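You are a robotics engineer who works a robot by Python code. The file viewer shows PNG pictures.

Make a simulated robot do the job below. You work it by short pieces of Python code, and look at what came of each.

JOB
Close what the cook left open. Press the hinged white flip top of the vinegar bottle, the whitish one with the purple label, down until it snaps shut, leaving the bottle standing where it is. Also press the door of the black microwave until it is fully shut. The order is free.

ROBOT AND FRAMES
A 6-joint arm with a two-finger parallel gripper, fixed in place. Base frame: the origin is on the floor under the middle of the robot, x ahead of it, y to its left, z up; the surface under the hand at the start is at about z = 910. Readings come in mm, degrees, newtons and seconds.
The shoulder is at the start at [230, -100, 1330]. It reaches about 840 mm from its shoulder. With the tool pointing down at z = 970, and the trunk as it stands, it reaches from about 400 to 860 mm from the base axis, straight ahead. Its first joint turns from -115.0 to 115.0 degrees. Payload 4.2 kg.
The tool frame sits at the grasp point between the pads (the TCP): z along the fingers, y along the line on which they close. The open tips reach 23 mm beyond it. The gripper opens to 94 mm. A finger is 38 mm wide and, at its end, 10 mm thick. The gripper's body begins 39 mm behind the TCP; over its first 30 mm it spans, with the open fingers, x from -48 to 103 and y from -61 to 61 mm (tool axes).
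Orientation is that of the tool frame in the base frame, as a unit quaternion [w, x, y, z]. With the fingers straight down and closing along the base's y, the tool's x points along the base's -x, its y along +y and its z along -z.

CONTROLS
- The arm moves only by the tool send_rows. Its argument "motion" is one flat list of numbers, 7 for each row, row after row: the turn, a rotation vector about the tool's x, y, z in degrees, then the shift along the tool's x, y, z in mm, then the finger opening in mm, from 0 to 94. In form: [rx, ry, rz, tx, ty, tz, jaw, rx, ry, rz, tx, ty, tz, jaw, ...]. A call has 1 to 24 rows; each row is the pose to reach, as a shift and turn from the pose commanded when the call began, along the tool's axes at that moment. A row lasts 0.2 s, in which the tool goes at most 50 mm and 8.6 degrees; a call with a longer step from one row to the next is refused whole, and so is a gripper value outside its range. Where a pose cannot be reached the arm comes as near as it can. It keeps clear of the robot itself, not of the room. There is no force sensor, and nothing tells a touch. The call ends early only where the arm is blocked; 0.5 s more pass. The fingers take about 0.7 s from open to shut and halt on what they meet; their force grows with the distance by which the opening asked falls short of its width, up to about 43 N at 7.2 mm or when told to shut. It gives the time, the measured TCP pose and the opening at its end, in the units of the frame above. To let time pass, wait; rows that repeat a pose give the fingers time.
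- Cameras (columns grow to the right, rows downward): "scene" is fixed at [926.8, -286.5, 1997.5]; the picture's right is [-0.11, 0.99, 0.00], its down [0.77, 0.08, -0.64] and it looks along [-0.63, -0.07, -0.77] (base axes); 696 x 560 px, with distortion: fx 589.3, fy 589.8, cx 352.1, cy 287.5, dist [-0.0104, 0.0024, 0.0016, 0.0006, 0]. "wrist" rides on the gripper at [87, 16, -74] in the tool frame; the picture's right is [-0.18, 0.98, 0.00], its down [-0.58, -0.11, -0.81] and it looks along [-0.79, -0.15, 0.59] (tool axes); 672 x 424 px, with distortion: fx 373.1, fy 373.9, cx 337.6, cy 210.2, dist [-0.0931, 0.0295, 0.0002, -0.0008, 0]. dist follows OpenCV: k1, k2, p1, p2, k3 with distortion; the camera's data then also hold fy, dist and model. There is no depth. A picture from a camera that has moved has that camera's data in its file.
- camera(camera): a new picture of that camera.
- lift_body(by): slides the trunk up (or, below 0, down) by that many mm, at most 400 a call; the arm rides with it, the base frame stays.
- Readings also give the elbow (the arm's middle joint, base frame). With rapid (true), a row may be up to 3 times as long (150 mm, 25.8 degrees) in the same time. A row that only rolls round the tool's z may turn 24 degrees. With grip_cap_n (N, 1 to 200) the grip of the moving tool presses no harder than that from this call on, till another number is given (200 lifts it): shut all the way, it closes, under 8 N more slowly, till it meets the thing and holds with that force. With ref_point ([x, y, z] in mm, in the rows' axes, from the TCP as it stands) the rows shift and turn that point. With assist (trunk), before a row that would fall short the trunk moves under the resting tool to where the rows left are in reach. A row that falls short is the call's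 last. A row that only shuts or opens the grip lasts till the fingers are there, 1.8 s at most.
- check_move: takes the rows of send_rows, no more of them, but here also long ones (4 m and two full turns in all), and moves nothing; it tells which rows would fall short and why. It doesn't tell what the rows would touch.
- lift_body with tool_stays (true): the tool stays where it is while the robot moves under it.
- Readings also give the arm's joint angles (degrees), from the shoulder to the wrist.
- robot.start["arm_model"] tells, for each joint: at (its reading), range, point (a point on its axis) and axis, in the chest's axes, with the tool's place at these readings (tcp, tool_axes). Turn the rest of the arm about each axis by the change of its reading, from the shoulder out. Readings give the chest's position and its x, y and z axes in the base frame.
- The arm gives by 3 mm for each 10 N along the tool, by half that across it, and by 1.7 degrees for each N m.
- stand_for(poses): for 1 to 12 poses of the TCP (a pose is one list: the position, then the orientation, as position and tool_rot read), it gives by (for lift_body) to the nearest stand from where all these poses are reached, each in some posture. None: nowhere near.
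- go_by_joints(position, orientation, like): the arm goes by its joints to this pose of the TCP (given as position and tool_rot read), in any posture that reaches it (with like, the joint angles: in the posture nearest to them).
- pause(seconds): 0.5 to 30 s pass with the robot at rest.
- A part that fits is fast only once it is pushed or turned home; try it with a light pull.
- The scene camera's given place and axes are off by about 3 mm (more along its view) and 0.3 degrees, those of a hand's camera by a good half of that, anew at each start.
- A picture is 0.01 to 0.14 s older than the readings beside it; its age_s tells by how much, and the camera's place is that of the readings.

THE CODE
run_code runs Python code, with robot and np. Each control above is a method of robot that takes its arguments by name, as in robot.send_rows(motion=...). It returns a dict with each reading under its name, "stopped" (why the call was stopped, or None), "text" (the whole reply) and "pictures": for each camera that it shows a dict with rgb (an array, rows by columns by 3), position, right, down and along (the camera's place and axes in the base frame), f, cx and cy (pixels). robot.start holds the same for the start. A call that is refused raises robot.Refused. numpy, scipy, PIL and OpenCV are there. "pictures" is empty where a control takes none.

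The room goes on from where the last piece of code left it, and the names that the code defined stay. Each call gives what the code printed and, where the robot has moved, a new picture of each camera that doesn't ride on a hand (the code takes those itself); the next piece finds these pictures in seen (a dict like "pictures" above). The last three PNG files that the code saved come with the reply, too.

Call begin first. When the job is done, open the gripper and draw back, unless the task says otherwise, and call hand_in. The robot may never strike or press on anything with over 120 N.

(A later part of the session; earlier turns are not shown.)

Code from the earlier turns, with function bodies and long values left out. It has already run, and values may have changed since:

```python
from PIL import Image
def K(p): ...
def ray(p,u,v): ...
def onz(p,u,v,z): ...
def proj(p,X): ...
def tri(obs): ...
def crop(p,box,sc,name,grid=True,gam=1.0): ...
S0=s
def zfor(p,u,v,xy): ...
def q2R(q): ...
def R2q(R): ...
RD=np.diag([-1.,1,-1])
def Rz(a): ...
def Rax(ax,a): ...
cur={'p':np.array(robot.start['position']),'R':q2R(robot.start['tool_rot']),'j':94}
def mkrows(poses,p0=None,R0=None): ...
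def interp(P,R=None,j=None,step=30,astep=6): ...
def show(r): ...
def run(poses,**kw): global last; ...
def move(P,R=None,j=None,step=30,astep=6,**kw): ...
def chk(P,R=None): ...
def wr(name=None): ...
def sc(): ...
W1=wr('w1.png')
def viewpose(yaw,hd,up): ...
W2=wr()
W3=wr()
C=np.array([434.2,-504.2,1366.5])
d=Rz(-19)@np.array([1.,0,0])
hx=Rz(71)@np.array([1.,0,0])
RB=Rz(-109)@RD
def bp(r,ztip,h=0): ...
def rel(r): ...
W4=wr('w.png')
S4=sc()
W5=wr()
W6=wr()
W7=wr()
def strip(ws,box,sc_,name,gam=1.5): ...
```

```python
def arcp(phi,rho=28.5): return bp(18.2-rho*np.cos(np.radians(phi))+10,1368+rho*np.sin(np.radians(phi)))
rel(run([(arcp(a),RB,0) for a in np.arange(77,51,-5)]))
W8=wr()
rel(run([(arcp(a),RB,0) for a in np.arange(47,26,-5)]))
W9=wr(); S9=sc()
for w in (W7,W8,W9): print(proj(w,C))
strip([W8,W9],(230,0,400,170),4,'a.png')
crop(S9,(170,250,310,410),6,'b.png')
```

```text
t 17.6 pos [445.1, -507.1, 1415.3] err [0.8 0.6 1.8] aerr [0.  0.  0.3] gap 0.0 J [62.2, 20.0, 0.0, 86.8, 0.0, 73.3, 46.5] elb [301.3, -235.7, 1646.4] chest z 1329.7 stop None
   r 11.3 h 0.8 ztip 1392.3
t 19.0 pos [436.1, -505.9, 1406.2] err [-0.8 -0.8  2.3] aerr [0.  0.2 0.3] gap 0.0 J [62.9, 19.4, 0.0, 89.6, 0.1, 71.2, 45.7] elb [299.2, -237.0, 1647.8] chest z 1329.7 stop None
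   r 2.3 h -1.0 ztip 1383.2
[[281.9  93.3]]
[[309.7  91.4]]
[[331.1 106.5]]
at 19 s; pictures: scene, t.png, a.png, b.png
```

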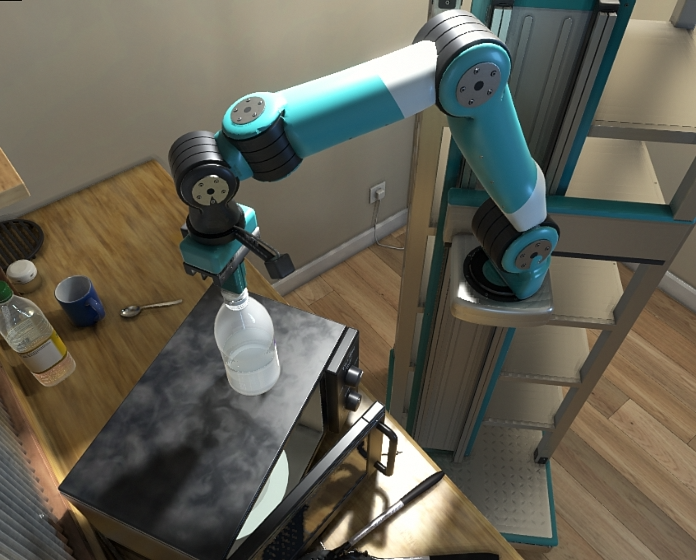

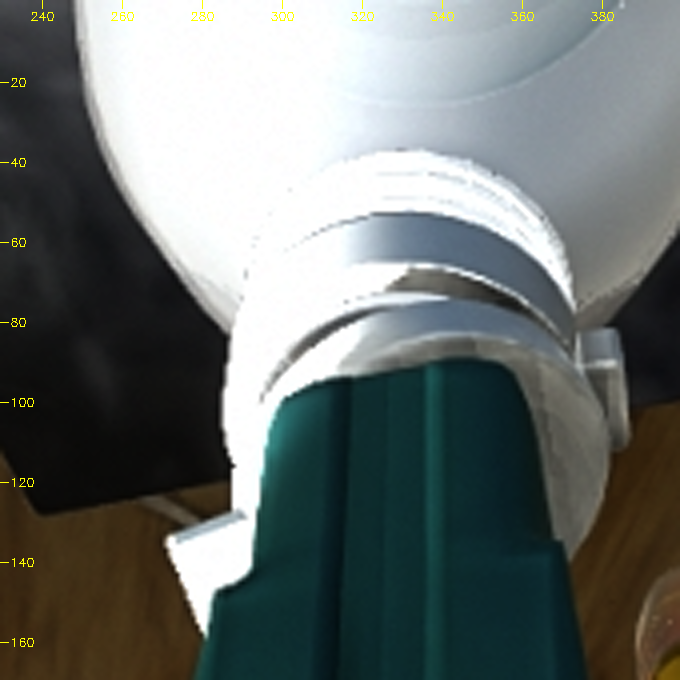

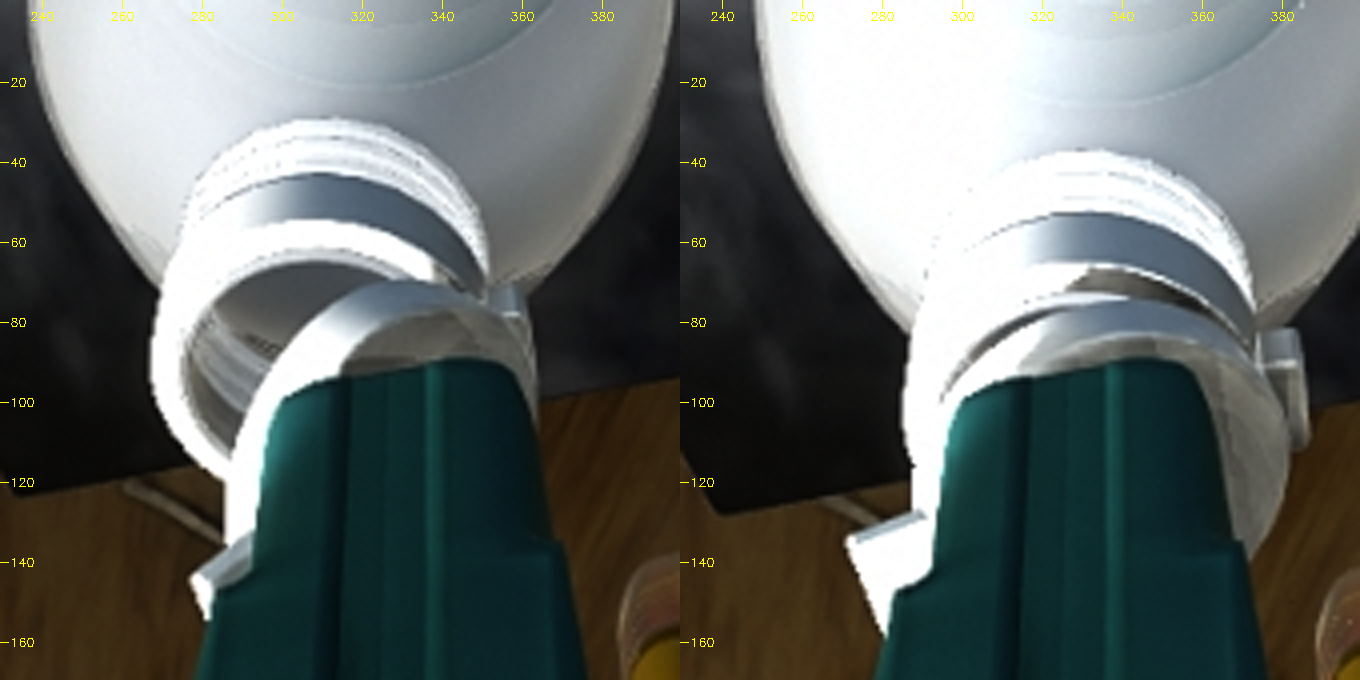

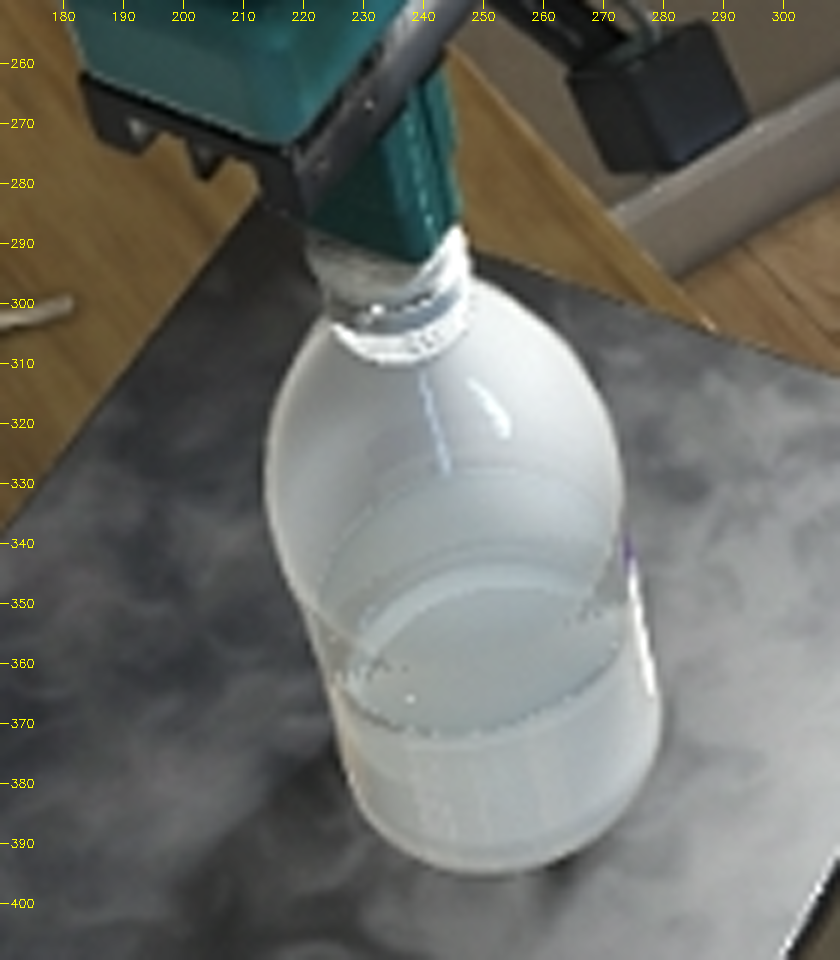

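```python
rel(move(bp(-1,1378),step=2))
ws=[]
for z in (1374,1371,1368):
    rel(move(bp(-1.5,z),step=1.5)); ws.append(wr())
strip(ws,(250,20,400,180),3,'a.png')
```

```text
t 19.7 pos [434.8, -504.8, 1401.8] err [ 1.5 -0.9  0.8] aerr [0.  0.2 0.3] gap 0.0 J [63.1, 19.0, 0.0, 90.6, 0.1, 70.4, 45.5] elb [299.2, -234.6, 1651.3] chest z 1329.7 stop None
   r 0.8 h -0.4 ztip 1378.8
t 20.5 pos [434.1, -504.1, 1397.4] err [ 1.3 -0.4  0.4] aerr [0.  0.2 0.3] gap 0.0 J [63.1, 19.1, 0.0, 91.3, 0.1, 69.6, 45.5] elb [299.2, -234.6, 1651.3] chest z 1329.7 stop None
   r -0.1 h 0.1 ztip 1374.4
t 21.2 pos [433.3, -504.2, 1394.7] err [ 0.5 -0.5  0.7] aerr [0.  0.2 0.3] gap 0.0 J [63.2, 19.2, 0.0, 91.7, 0.1, 69.2, 45.4] elb [295.7, -232.2, 1647.9] chest z 1329.7 stop None
   r -0.9 h -0.3 ztip 1371.7
t 21.7 pos [433.1, -504.1, 1394.6] err [ 0.3 -0.4  3.6] aerr [0.  0.  0.3] gap 0.0 J [63.3, 19.2, 0.0, 91.8, 0.0, 69.0, 45.4] elb [297.4, -231.0, 1648.5] chest z 1329.9 stop None
   r -1.1 h -0.3 ztip 1371.6
at 22 s; pictures: scene, t.png, a.png
```

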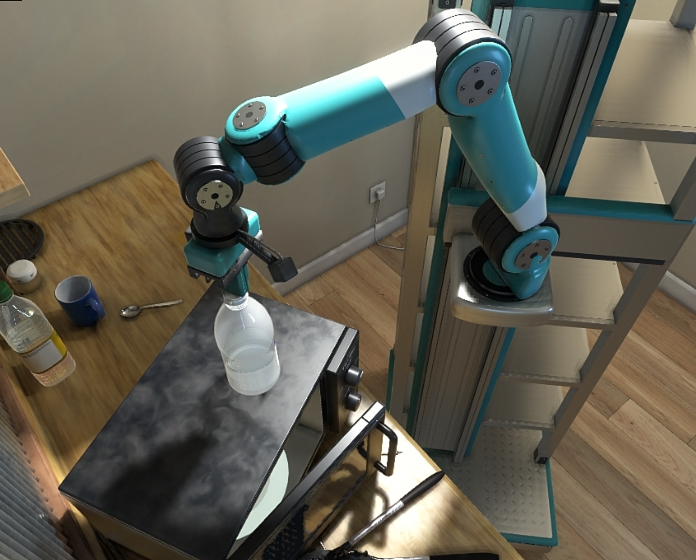

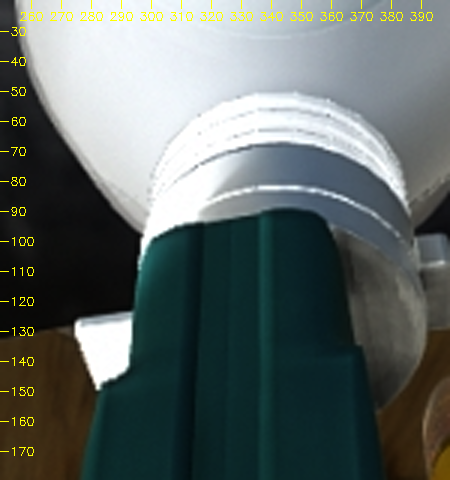

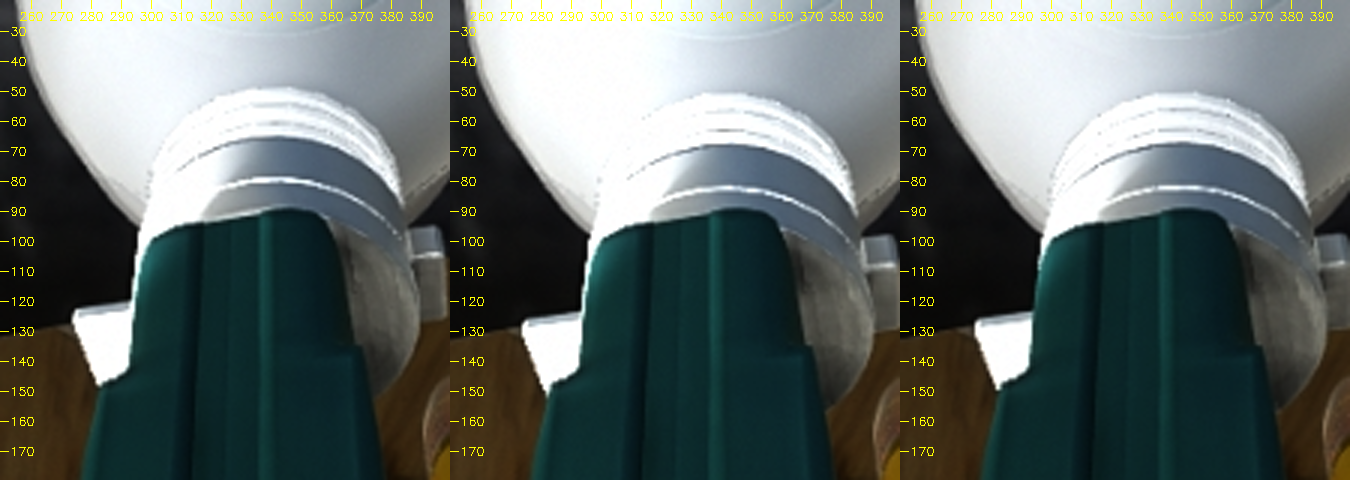

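```python
ws=[]
for z in (1365.5,1363):
    rel(move(bp(-1.5,z),step=1.5)); ws.append(wr())
rel(move(bp(-1.5,1378),step=3)); ws.append(wr())
rel(move(bp(-1.5,1420),step=12))
strip(ws,(250,20,400,180),3,'a.png')
# low side view
move(C+hx*110+np.array([0,0,70]),RB,j=94,step=20)
W10=wr(); print(proj(W10,C))
crop(W10,(260,70,420,230),6,'b.png',gam=2)
```

```text
t 22.2 pos [433.0, -503.9, 1394.6] err [ 0.2 -0.2  6.1] aerr [-0.3 -0.   0.2] gap 0.0 J [63.3, 19.0, 0.0, 92.0, 0.0, 68.7, 45.5] elb [297.4, -231.0, 1648.5] chest z 1329.9 stop None
   r -1.2 h -0.1 ztip 1371.6
t 22.8 pos [433.0, -504.0, 1394.5] err [ 0.2 -0.3  8.5] aerr [-0.3 -0.2  0.2] gap 0.0 J [63.3, 19.1, 0.0, 92.0, -0.1, 68.6, 45.5] elb [297.4, -231.0, 1648.5] chest z 1330.0 stop None
   r -1.2 h -0.2 ztip 1371.5
t 24.1 pos [432.1, -503.4, 1401.7] err [-0.7  0.3  0.7] aerr [-0.2  0.   0.4] gap 0.0 J [63.2, 18.8, 0.0, 91.0, 0.1, 70.3, 45.4] elb [294.5, -231.1, 1649.3] chest z 1329.7 stop None
   r -2.2 h 0.1 ztip 1378.7
t 25.3 pos [432.9, -503.2, 1444.2] err [0.1 0.5 1.2] aerr [-0.2  0.   0.4] gap 0.0 J [63.2, 17.7, 0.0, 84.8, 0.1, 77.6, 45.4] elb [294.4, -227.2, 1652.0] chest z 1329.7 stop None
   r -1.6 h 0.5 ztip 1421.2
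t 26.9 pos [470.5, -399.5, 1438.0] err [0.5 0.7 1.5] aerr [-0.2  0.  -0.2] gap 94.1 J [50.9, 6.7, 0.0, 100.8, 0.6, 72.5, 57.7] elb [275.3, -158.3, 1672.6] chest z 1329.7 stop None
[[370.1 209.6]]
at 27 s; pictures: scene, t.png, a.png, b.png
```

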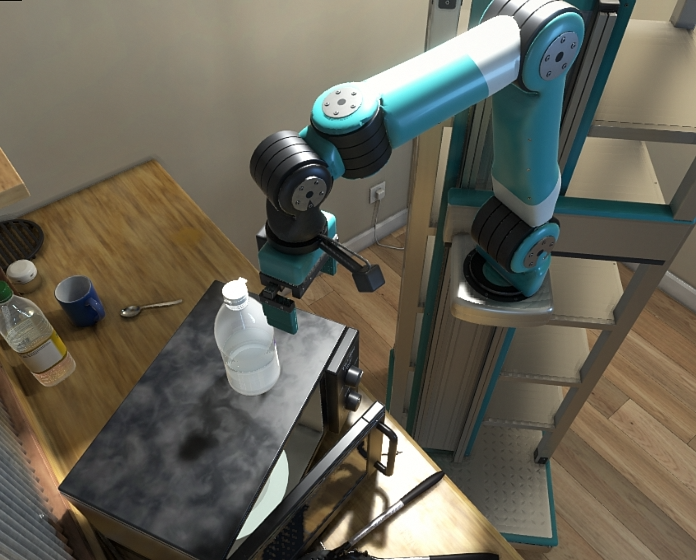

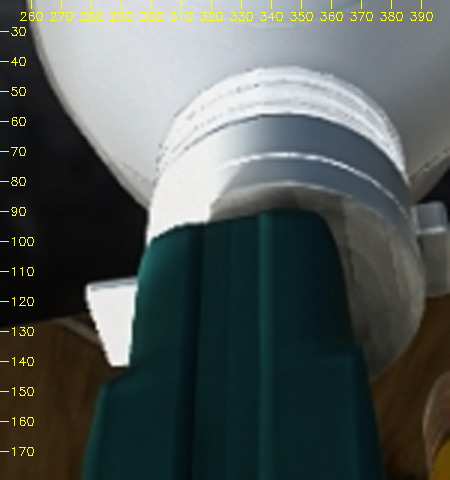

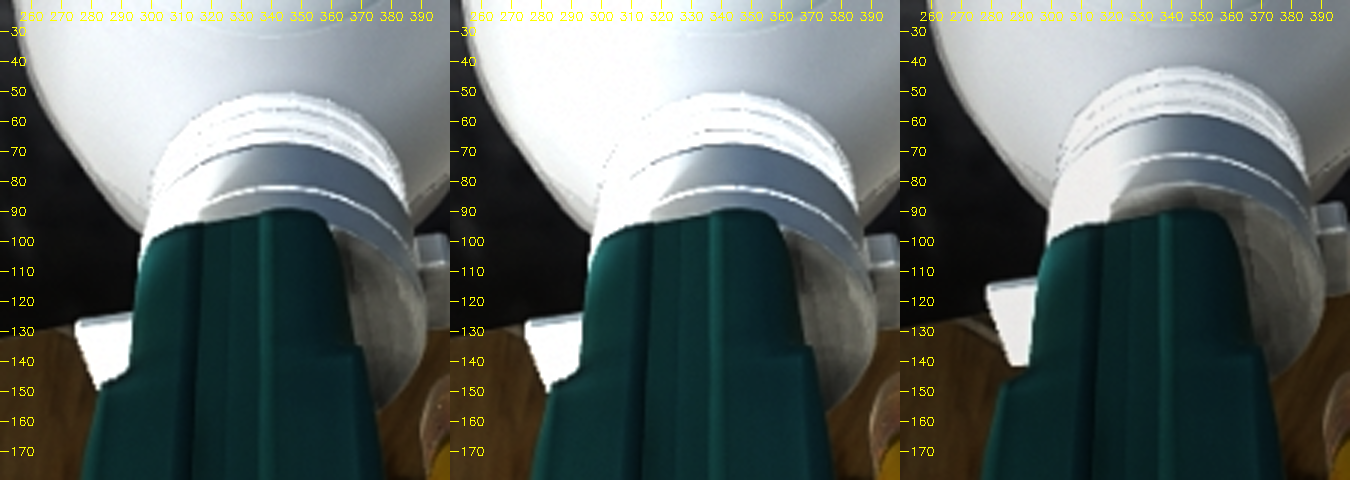

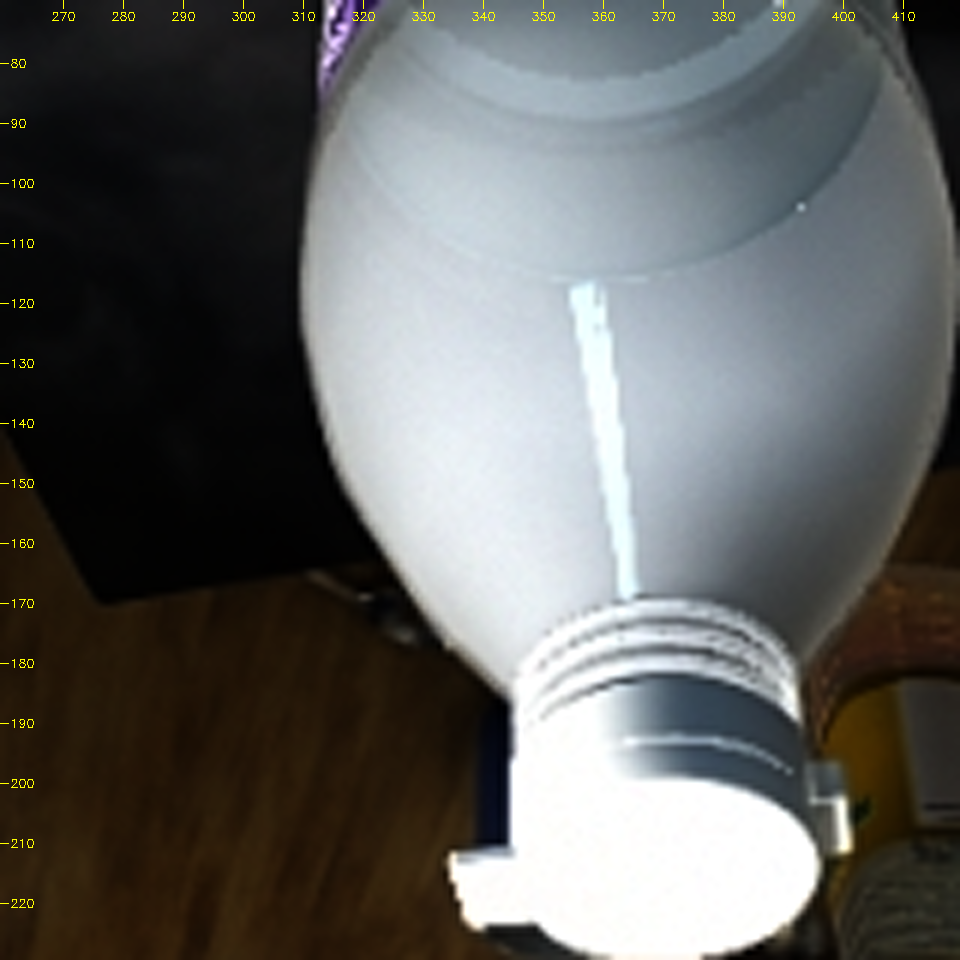

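```python
move([570,-200,1420],RB)
chk([570,-170,1250],RB)
move([570,-170,1250],RB)
M1=wr('w.png'); SM=sc()
```

```text
t 29.0 pos [572.0, -200.7, 1420.5] err [ 2.  -0.7  0.5] aerr [ 0.   0.2 -0.1] gap 94.1 J [16.1, 3.0, 0.0, 108.6, 0.4, 68.5, 92.6] elb [281.9, -116.0, 1678.3] chest z 1329.7 stop None
every row is in reach
t 30.6 pos [571.4, -170.3, 1249.4] err [ 1.4 -0.3 -0.6] aerr [ 0.1  0.3 -0.1] gap 94.1 J [11.4, 16.5, 0.0, 126.9, 0.1, 36.8, 97.7] elb [361.4, -127.2, 1654.5] chest z 1329.8 stop None
at 31 s; pictures: scene, w.png
```

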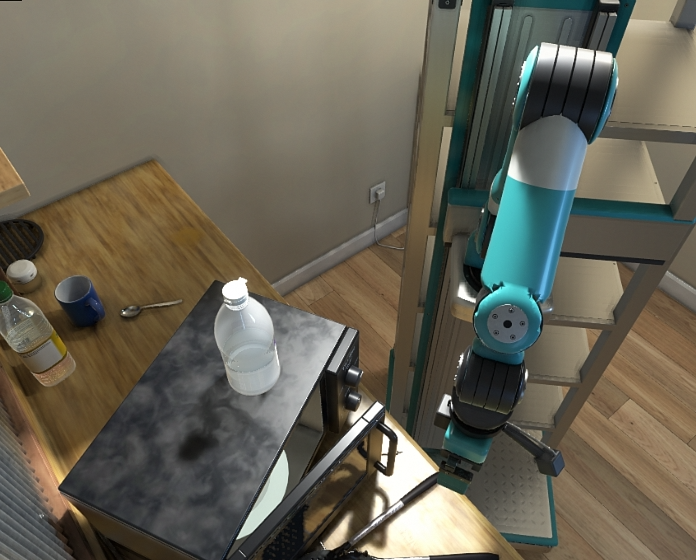

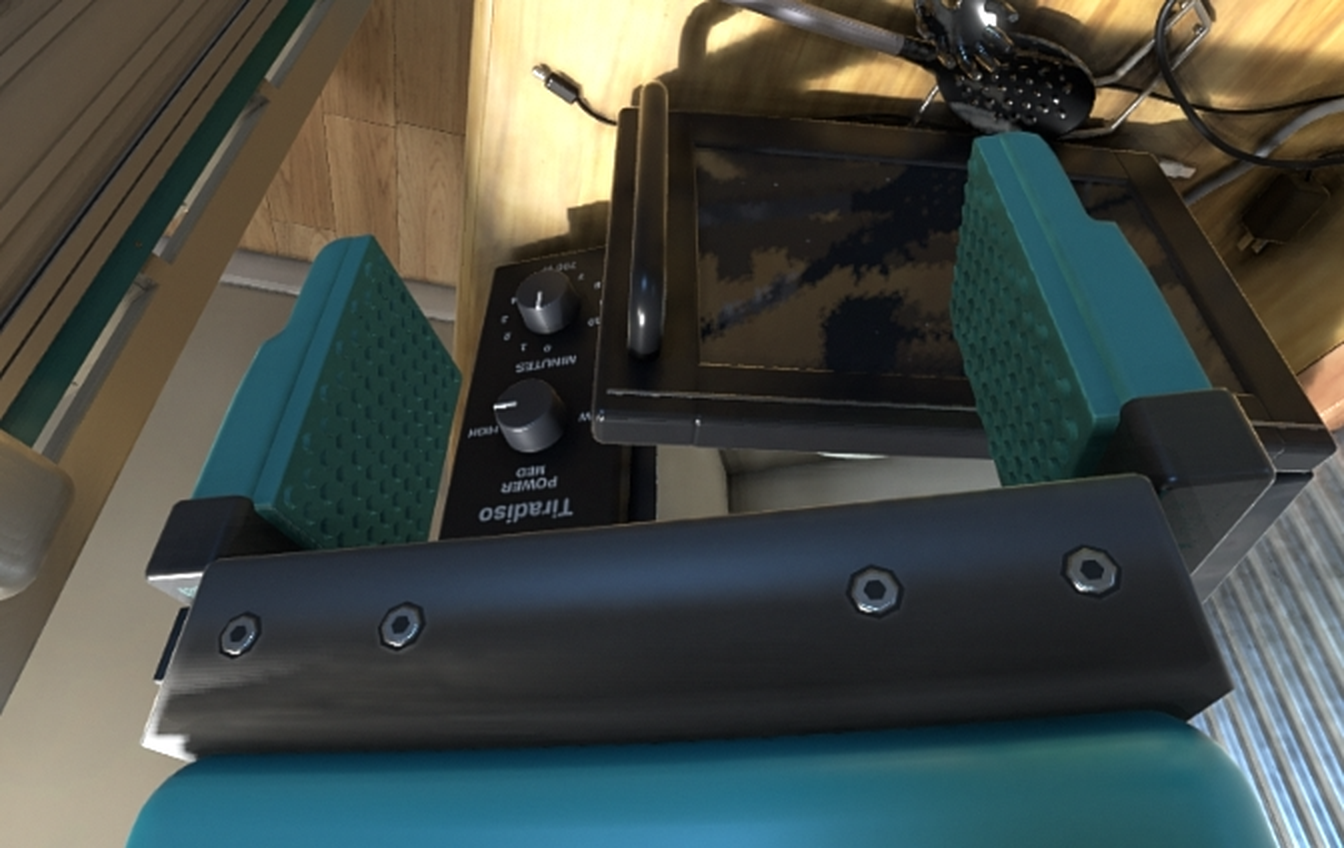

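```python
crop(M1,(220,20,460,280),4,'a.png',gam=.6)
Rt=Rax(d,-20)@RB; print(Rt[:,2],Rt[:,0])
move([560,-250,1300],Rt)
M2=wr(); crop(M2,(0,0,672,300),2,'b.png',gam=.6)
```

```text
[-0.1 -0.3 -0.9] [ 0.3  0.9 -0.3]
t 31.9 pos [559.9, -249.5, 1301.2] err [-0.1  0.5  1.2] aerr [0.3 0.2 0.1] gap 94.1 J [9.4, 14.8, 0.0, 121.2, 27.9, 44.2, 80.1] elb [353.7, -120.4, 1660.1] chest z 1329.7 stop None
at 32 s; pictures: scene, a.png, b.png
```

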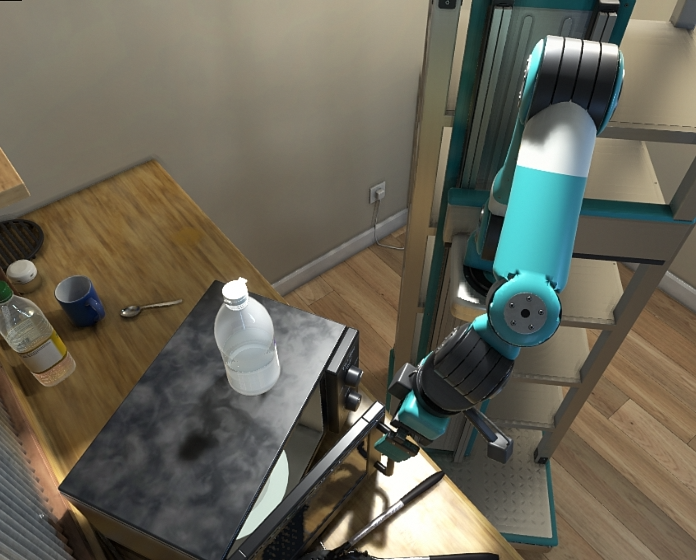

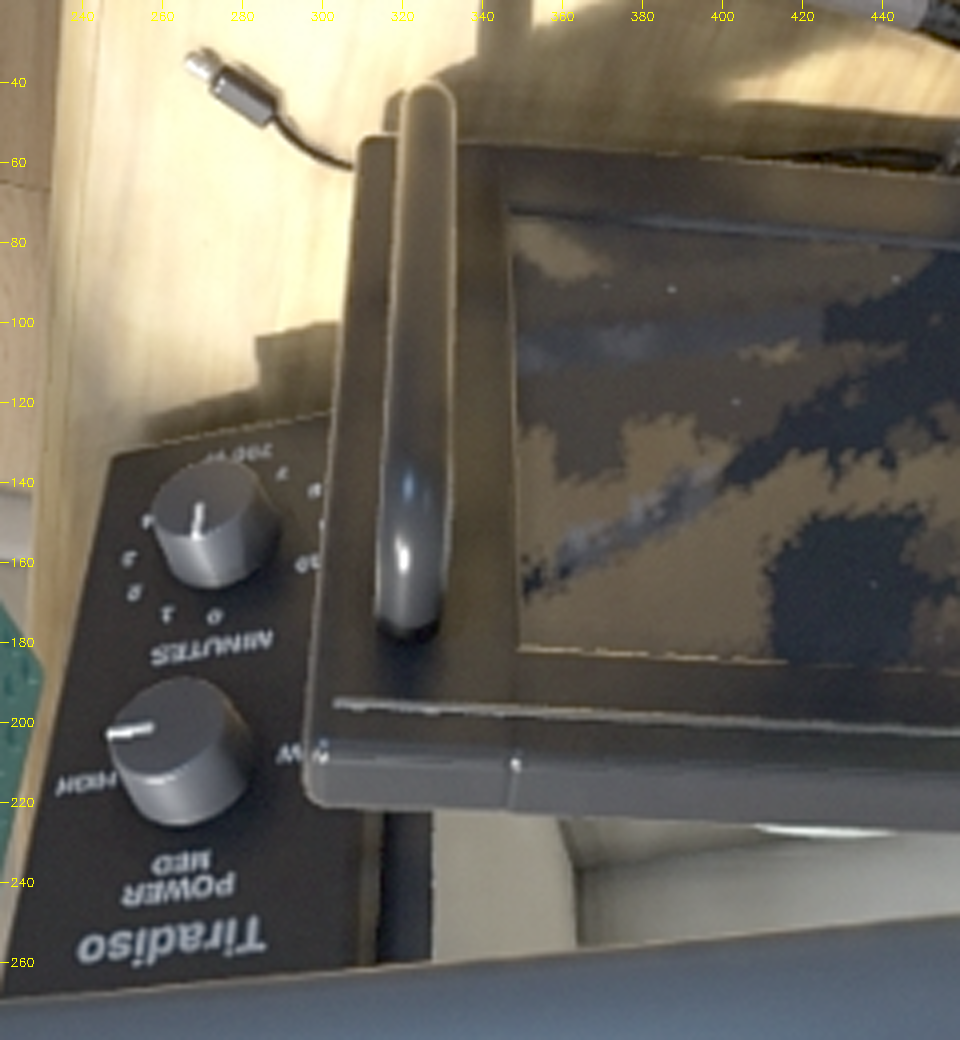

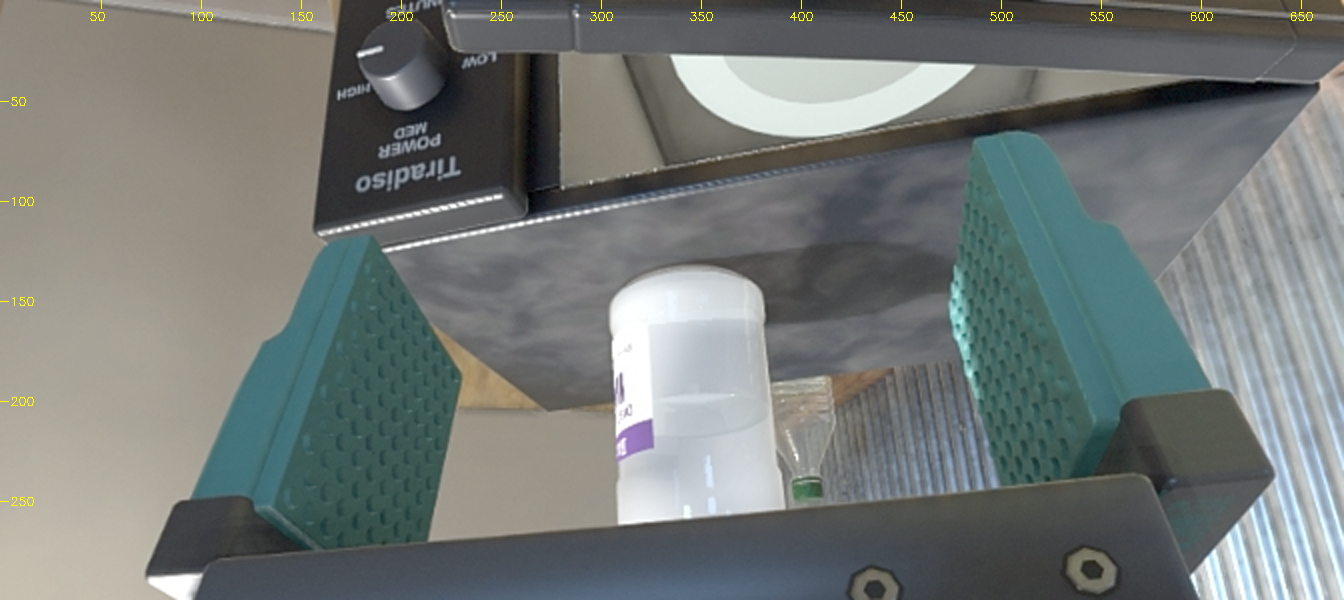

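```python
A1=tri([(M1,348.5,210),(M2,287.5,6),(S0,368.5,421)]);print(A1)
A2=tri([(M1,347.5,221.5),(M2,287.5,26),(S0,361.5,416)]);print(A2)
B1=tri([(M2,647,24),(S0,245.5,556)]);print(B1)
B2=tri([(M2,628,40),(S0,238,549)]);print(B2)
P1=tri([(M2,256,97),(S0,335,372)]);print(P1)
P2=tri([(M2,157,117),(S0,357.5,330)]);print(P2)
zt=1142
print('hinge end inner',onz(M2,658,42,zt),'body corner',onz(M2,659,43,zt),'outer',onz(M1,666,214,zt))
print('body edge',onz(S0,346,326,zt),onz(S0,222,556,zt))
print('handle',tri([(M1,321,172),(S0,380,424)]),tri([(M1,321,150),(S0,395,437)]))
Rp=Rax(d,-50)@RB
chk([530,-270,1125],Rp); chk([490,-400,1125],Rp)
```

```text
(array([ 498.4, -308.5, 1147.7]), [array([-1.2,  1.4]), array([-2.3,  1. ]), array([-0.4,  1.9])])
(array([ 490.8, -320.3, 1149.8]), [array([-1.3,  1.6]), array([-0.9, -0.6]), array([-0.4,  1.2])])
(array([ 716.6, -454. , 1151.9]), [array([-3.1,  2.7]), array([0.6, 1.7])])
(array([ 707.7, -467. , 1151.4]), [array([-1.4,  1.2]), array([0.2, 0.8])])
(array([ 416.8, -372.4, 1151.3]), [array([-2.3,  1.4]), array([-0.6,  1.3])])
(array([ 324. , -343.1, 1151. ]), [array([ 0.6, -0.2]), array([ 0.2, -0.3])])
hinge end inner [ 737.4 -498.  1142. ] body corner [ 738.5 -500.  1142. ] outer [ 742.1 -460.7 1142. ]
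body edge [ 311.7 -365.3 1142. ] [ 715.6 -489.3 1142. ]
handle (array([ 482.3, -290. , 1113.3]), [array([-1.3,  0.9]), array([-0.2,  0.8])]) (array([ 501.2, -264. , 1117.1]), [array([ 1.5, -1.1]), array([ 0.1, -0.9])])
every row is in reach
every row is in reach
at 32 s; pictures: scene
```

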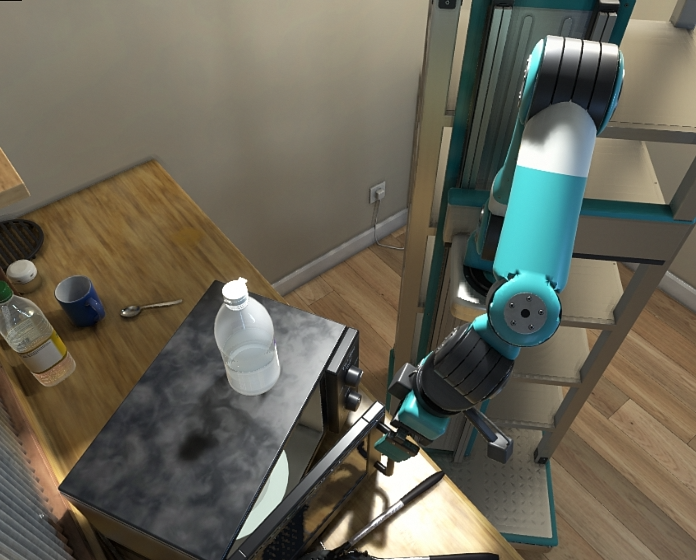

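```python
Hg=np.array([744.,-490,0]); 
def doorpose(ang,out,z=1128,tilt=50):
    # ang: door opening; out: distance of the finger corner from the door face
    u=Rz(-17.2-ang)@np.array([1.,0,0]); n=Rz(90)@u
    cp=Hg-u*OFFU+n*(OFFN+out+29.8); cp[2]=z
    return cp,Rax(u,-tilt)@Rz(-107.2-ang)@RD
u0=Rz(-33.7)@np.array([1.,0,0]); n0=Rz(90)@u0
OFFN=(A1[0]-Hg)@n0; OFFU=-(A1[0]-Hg)@u0-35
print(OFFN,OFFU)
nC=Rz(90-17.2)@np.array([1.,0,0]); print('closed offset',(P1[0]-Hg)@nC,(P2[0]-Hg)@nC)
o,dd=ray(M1,380,184); t=((A1[0]-o)@n0)/(dd@n0); print('window top',o+t*dd)
P,R=doorpose(16.5,45); print(P,R[:,2])
ps=[(P+np.array([0,0,90]),R,0),(P,R,0)]+[(*doorpose(a,0),0) for a in (16.5,8,0,-3)]
print(robot.check_move(motion=mkrows(ps))['text'])
move(P+np.array([0,0,90]),R,j=0,step=25,astep=5)
move(P,R,step=20)
M3=wr('w.png')
```

```text
14.728698689673365 270.0691193578477
closed offset 15.596713542030997 16.15824979151334
window top [ 522.3 -324.5 1117. ]
[ 569.  -265.7 1128. ] [-0.4 -0.6 -0.6]
every row is in reach
t 33.8 pos [568.3, -265.3, 1218.4] err [-0.7  0.4  0.4] aerr [-0.1 -0.1  0. ] gap 0.0 J [-1.7, 42.0, 0.0, 112.8, 57.9, 42.2, 91.0] elb [492.9, -91.5, 1564.4] chest z 1329.7 stop None
t 35.2 pos [570.1, -265.8, 1129.5] err [ 1.1 -0.1  1.5] aerr [-0.2 -0.2 -0.1] gap 0.0 J [-1.0, 54.3, 0.0, 110.5, 51.4, 35.9, 101.0] elb [533.9, -98.5, 1504.0] chest z 1329.7 stop None
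at 35 s; pictures: scene, w.png
```

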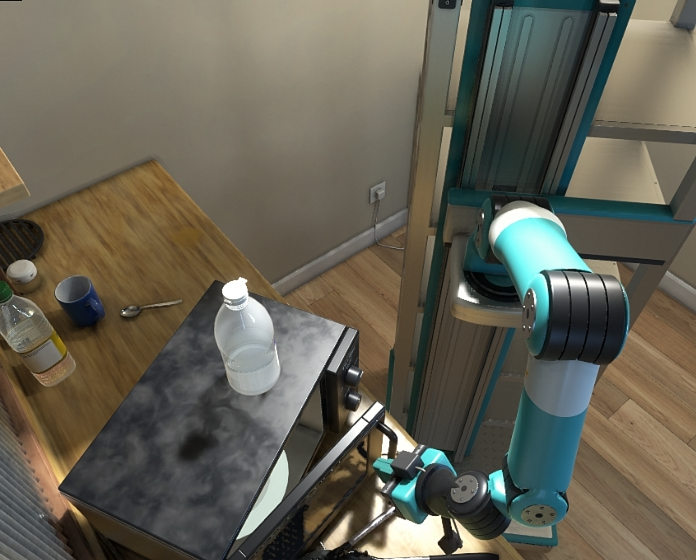

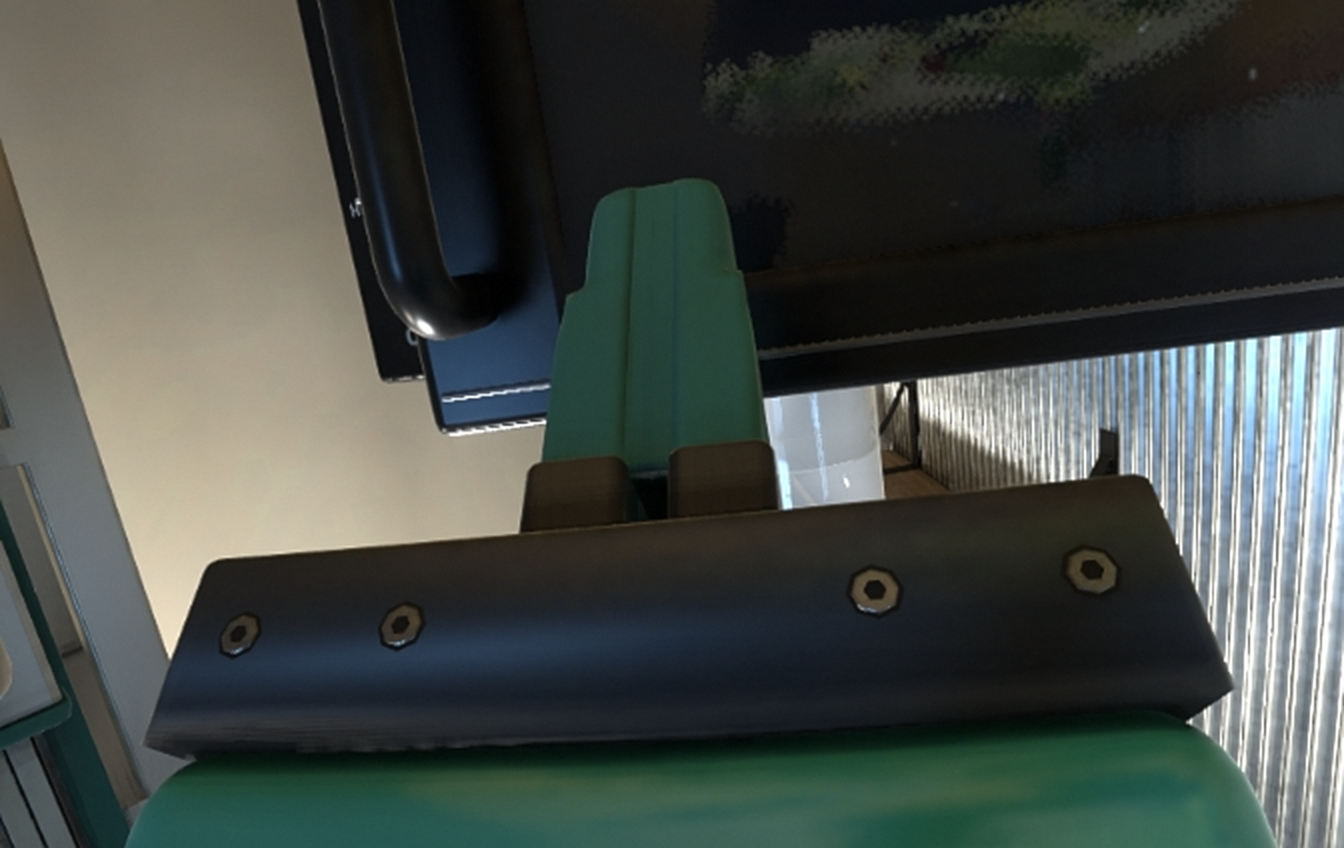

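```python
def drel(r):
    P=np.array(r['position']); print('   corner off closed face %.1f'%((P-P1[0])@nC-29.8))
P,R=doorpose(16.5,8); move(P,R,step=10)
P,R=doorpose(16.5,0); move(P,R,step=3)
drel(run([(*doorpose(a,0),0) for a in np.arange(15.5,4.9,-.75)]))
M4=wr('w.png'); S5=sc(); crop(S5,(200,270,520,560),3,'a.png',gam=.7)
```

```text
t 36.3 pos [549.4, -295.6, 1128.6] err [0.9 0.9 0.6] aerr [-0.1 -0.3  0. ] gap 0.0 J [3.4, 53.2, 0.0, 114.5, 50.5, 30.8, 100.5] elb [532.3, -115.8, 1508.9] chest z 1329.7 stop None
t 37.1 pos [545.6, -302.7, 1130.0] err [1.6 0.4 2. ] aerr [-0.2 -0.3  0.1] gap 0.0 J [4.4, 53.0, 0.0, 115.0, 50.5, 29.8, 100.0] elb [528.7, -122.0, 1510.6] chest z 1329.7 stop None
t 40.5 pos [511.7, -346.3, 1129.5] err [0.9 0.4 1.5] aerr [-0.1 -0.1  0.1] gap 0.0 J [10.4, 50.7, 0.0, 125.7, 49.8, 11.1, 94.9] elb [518.5, -153.7, 1522.6] chest z 1329.7 stop None
   corner off closed face 23.2
at 41 s; pictures: scene, w.png, a.png
```

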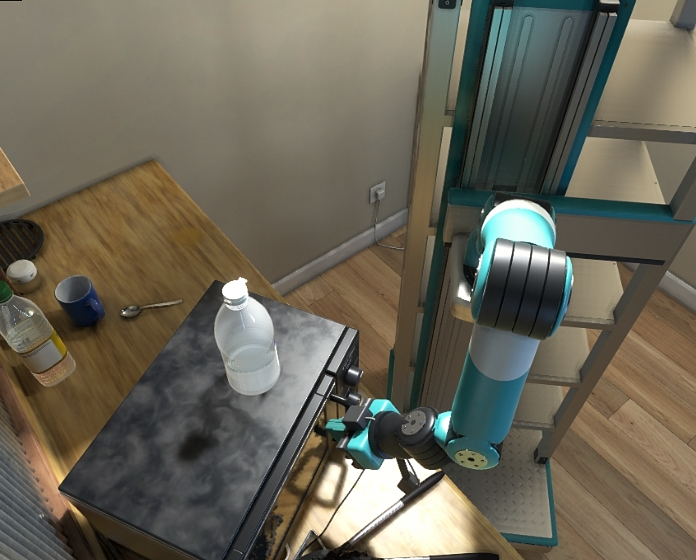

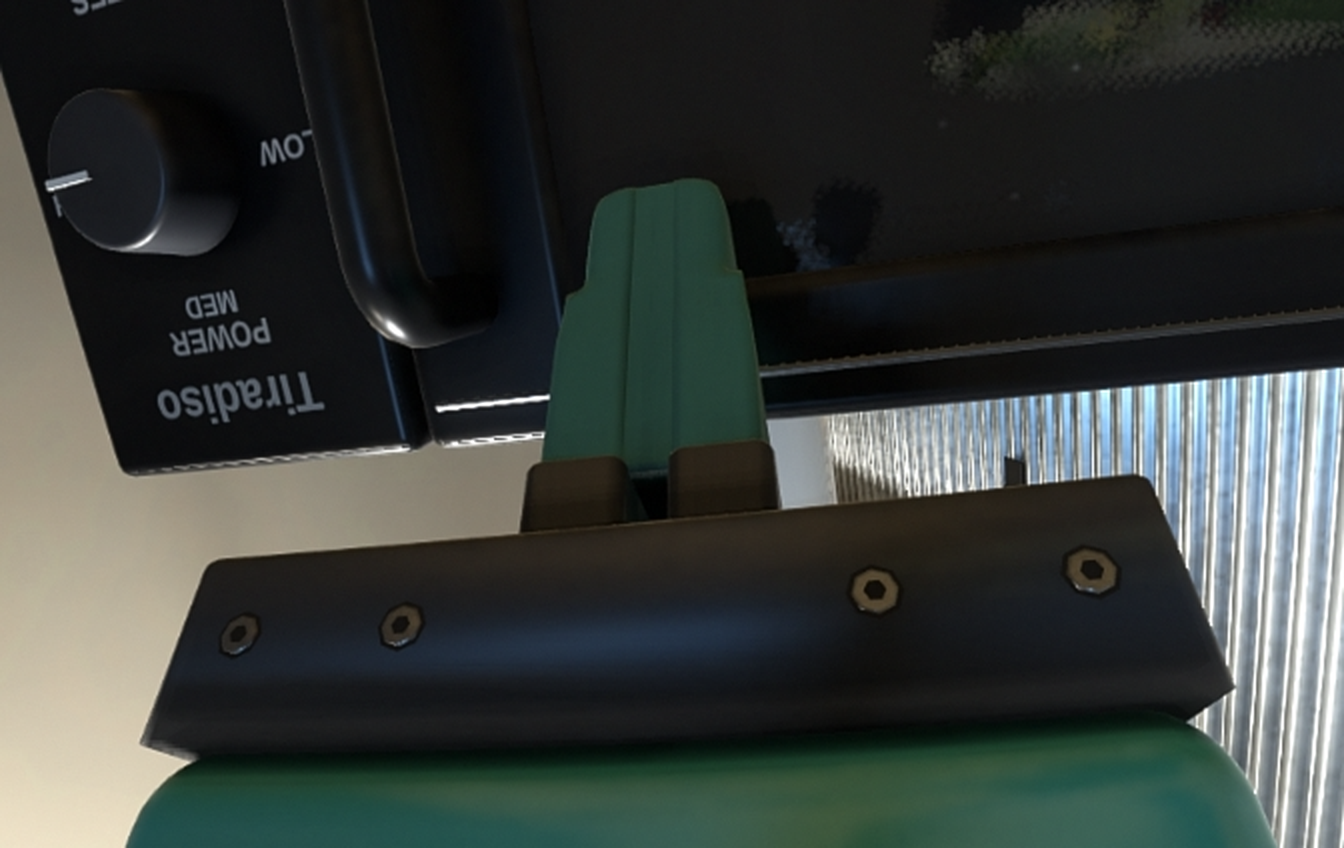

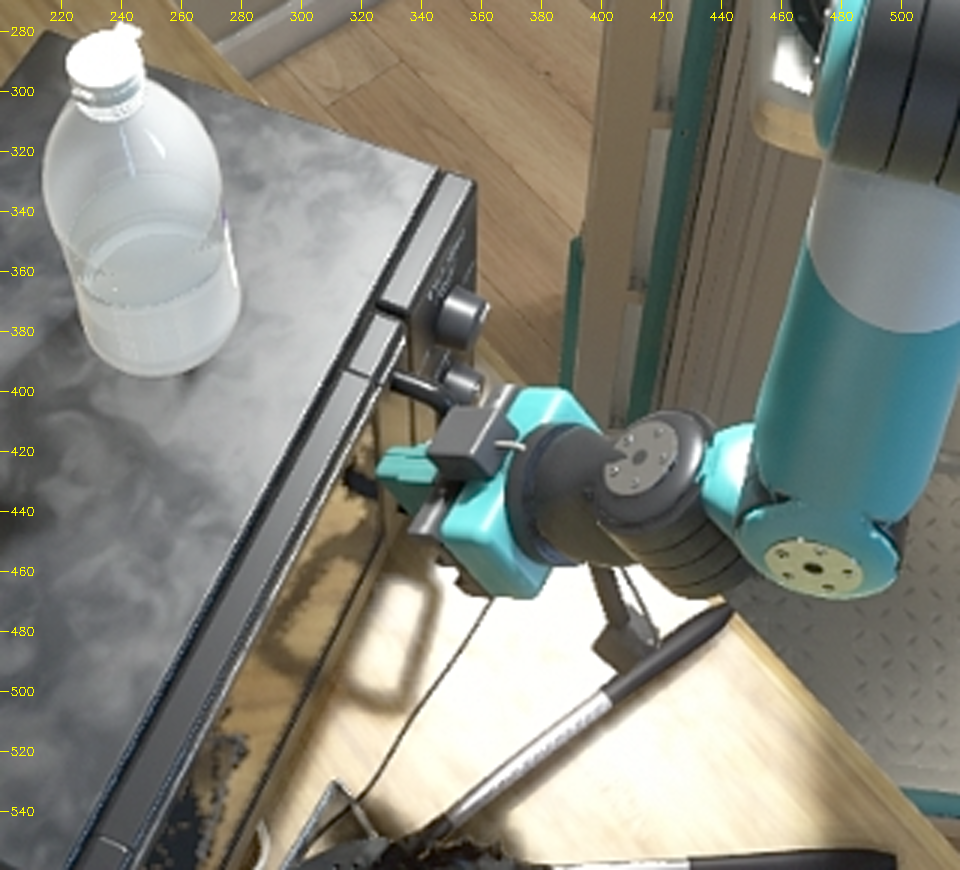

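```python
_,Rq=doorpose(4,0,tilt=45)
P0,_=doorpose(0,0)
def dp(out): return P0+nC*(out+1)
drel(move(dp(20),Rq,step=4,astep=2))
ws=[]
for o in (8,3,0,-3):
    drel(move(dp(o),step=2.5)); ws.append(wr())
strip(ws,(140,110,300,260),2,'a.png',gam=.6)
S6=sc(); crop(S6,(290,315,380,435),8,'b.png',gam=.7)
```

```text
t 41.5 pos [505.2, -346.6, 1128.7] err [-0.2  0.9  0.7] aerr [-0.2 -0.  -0.2] gap 0.0 J [13.1, 47.8, 0.0, 127.8, 45.2, 8.8, 92.8] elb [506.3, -162.7, 1539.2] chest z 1329.7 stop None
   corner off closed face 21.0
t 43.0 pos [502.3, -357.7, 1129.9] err [0.5 1.3 1.9] aerr [-0.2 -0.  -0.2] gap 0.0 J [15.0, 47.8, 0.0, 127.5, 45.3, 7.7, 91.2] elb [503.7, -172.4, 1537.8] chest z 1329.7 stop None
   corner off closed face 9.5
t 43.6 pos [502.0, -360.5, 1129.0] err [1.6 3.3 1. ] aerr [-0.1 -0.  -0. ] gap 0.0 J [15.6, 48.0, 0.0, 127.4, 45.3, 7.2, 90.8] elb [506.8, -175.8, 1536.5] chest z 1329.7 stop None
   corner off closed face 6.8
t 44.2 pos [501.9, -360.6, 1129.1] err [2.4 6.  1.1] aerr [ 0.2 -0.  -0.1] gap 0.0 J [15.8, 47.8, 0.0, 127.4, 45.0, 7.2, 90.4] elb [501.5, -176.8, 1537.4] chest z 1328.3 stop None
   corner off closed face 6.6
t 44.9 pos [501.6, -362.0, 1127.7] err [ 3.   7.5 -0.3] aerr [ 0.6 -0.1  0.1] gap 0.0 J [16.1, 47.6, 0.0, 127.3, 44.7, 7.2, 90.0] elb [500.7, -176.5, 1539.7] chest z 1328.3 stop None
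   corner off closed face 5.2
at 45 s; pictures: scene, t.png, a.png, b.png
```

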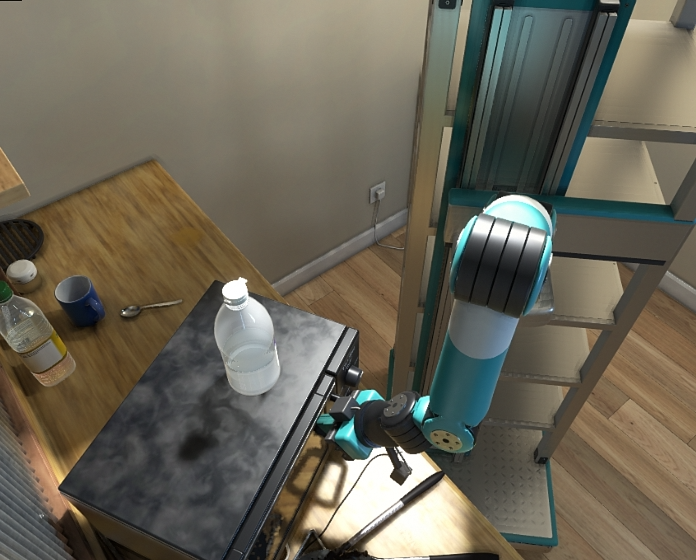

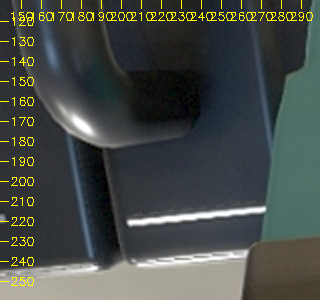

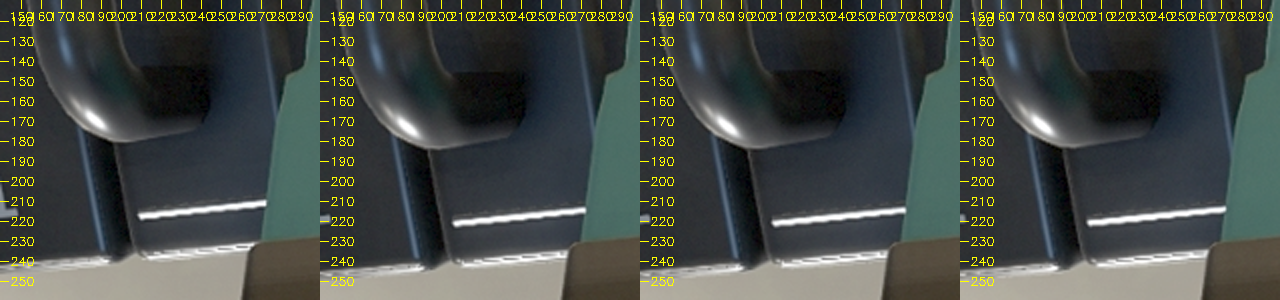

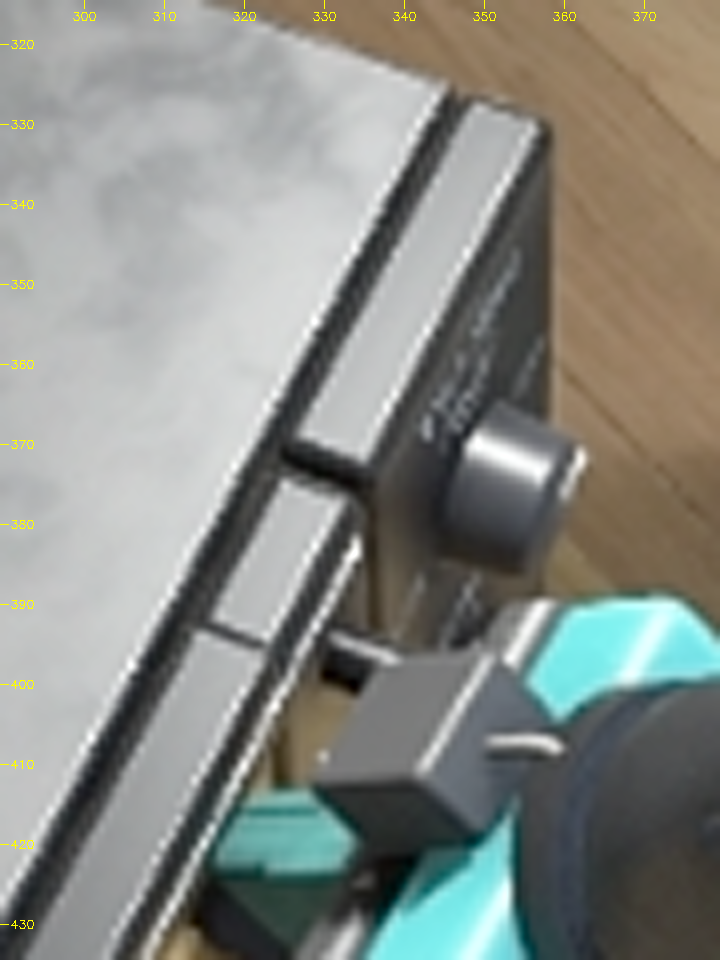

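```python
drel(move(dp(15),step=5))
drel(move(dp(70),step=15))
Pu=dp(90); Pu[2]=1260
move(Pu,step=25)
S7=sc(); crop(S7,(200,300,400,560),4,'a.png',gam=.7)
# view along the seam, from above
Rv=Rz(-107.2)@RD
move(Pu+np.array([0,0,30]),Rv,j=94,step=25,astep=5)
```

```text
t 46.1 pos [504.5, -352.6, 1129.1] err [ 0.6 -0.3  1.1] aerr [-0.  -0.  -0.1] gap 0.0 J [14.0, 47.8, 0.0, 127.6, 45.2, 8.3, 91.9] elb [505.1, -169.5, 1537.5] chest z 1330.1 stop None
   corner off closed face 15.0
t 47.3 pos [520.6, -299.6, 1127.9] err [ 0.4  0.2 -0.1] aerr [-0.  -0.  -0.1] gap 0.0 J [5.1, 47.8, 0.0, 127.8, 44.6, 14.5, 98.5] elb [513.2, -126.6, 1538.8] chest z 1330.1 stop None
   corner off closed face 70.4
t 49.0 pos [527.2, -282.0, 1261.4] err [ 1.1 -1.3  1.4] aerr [ 0.1 -0.  -0.2] gap 0.0 J [0.9, 26.7, 0.0, 128.1, 51.0, 31.6, 84.8] elb [421.2, -101.6, 1628.8] chest z 1330.1 stop None
t 51.4 pos [527.8, -280.8, 1291.8] err [ 1.7 -0.1  1.8] aerr [-0.   0.   0.4] gap 94.3 J [31.4, 11.5, 0.0, 124.4, 0.0, 44.1, 75.5] elb [319.1, -154.7, 1665.5] chest z 1330.1 stop None
at 51 s; pictures: scene, a.png
```

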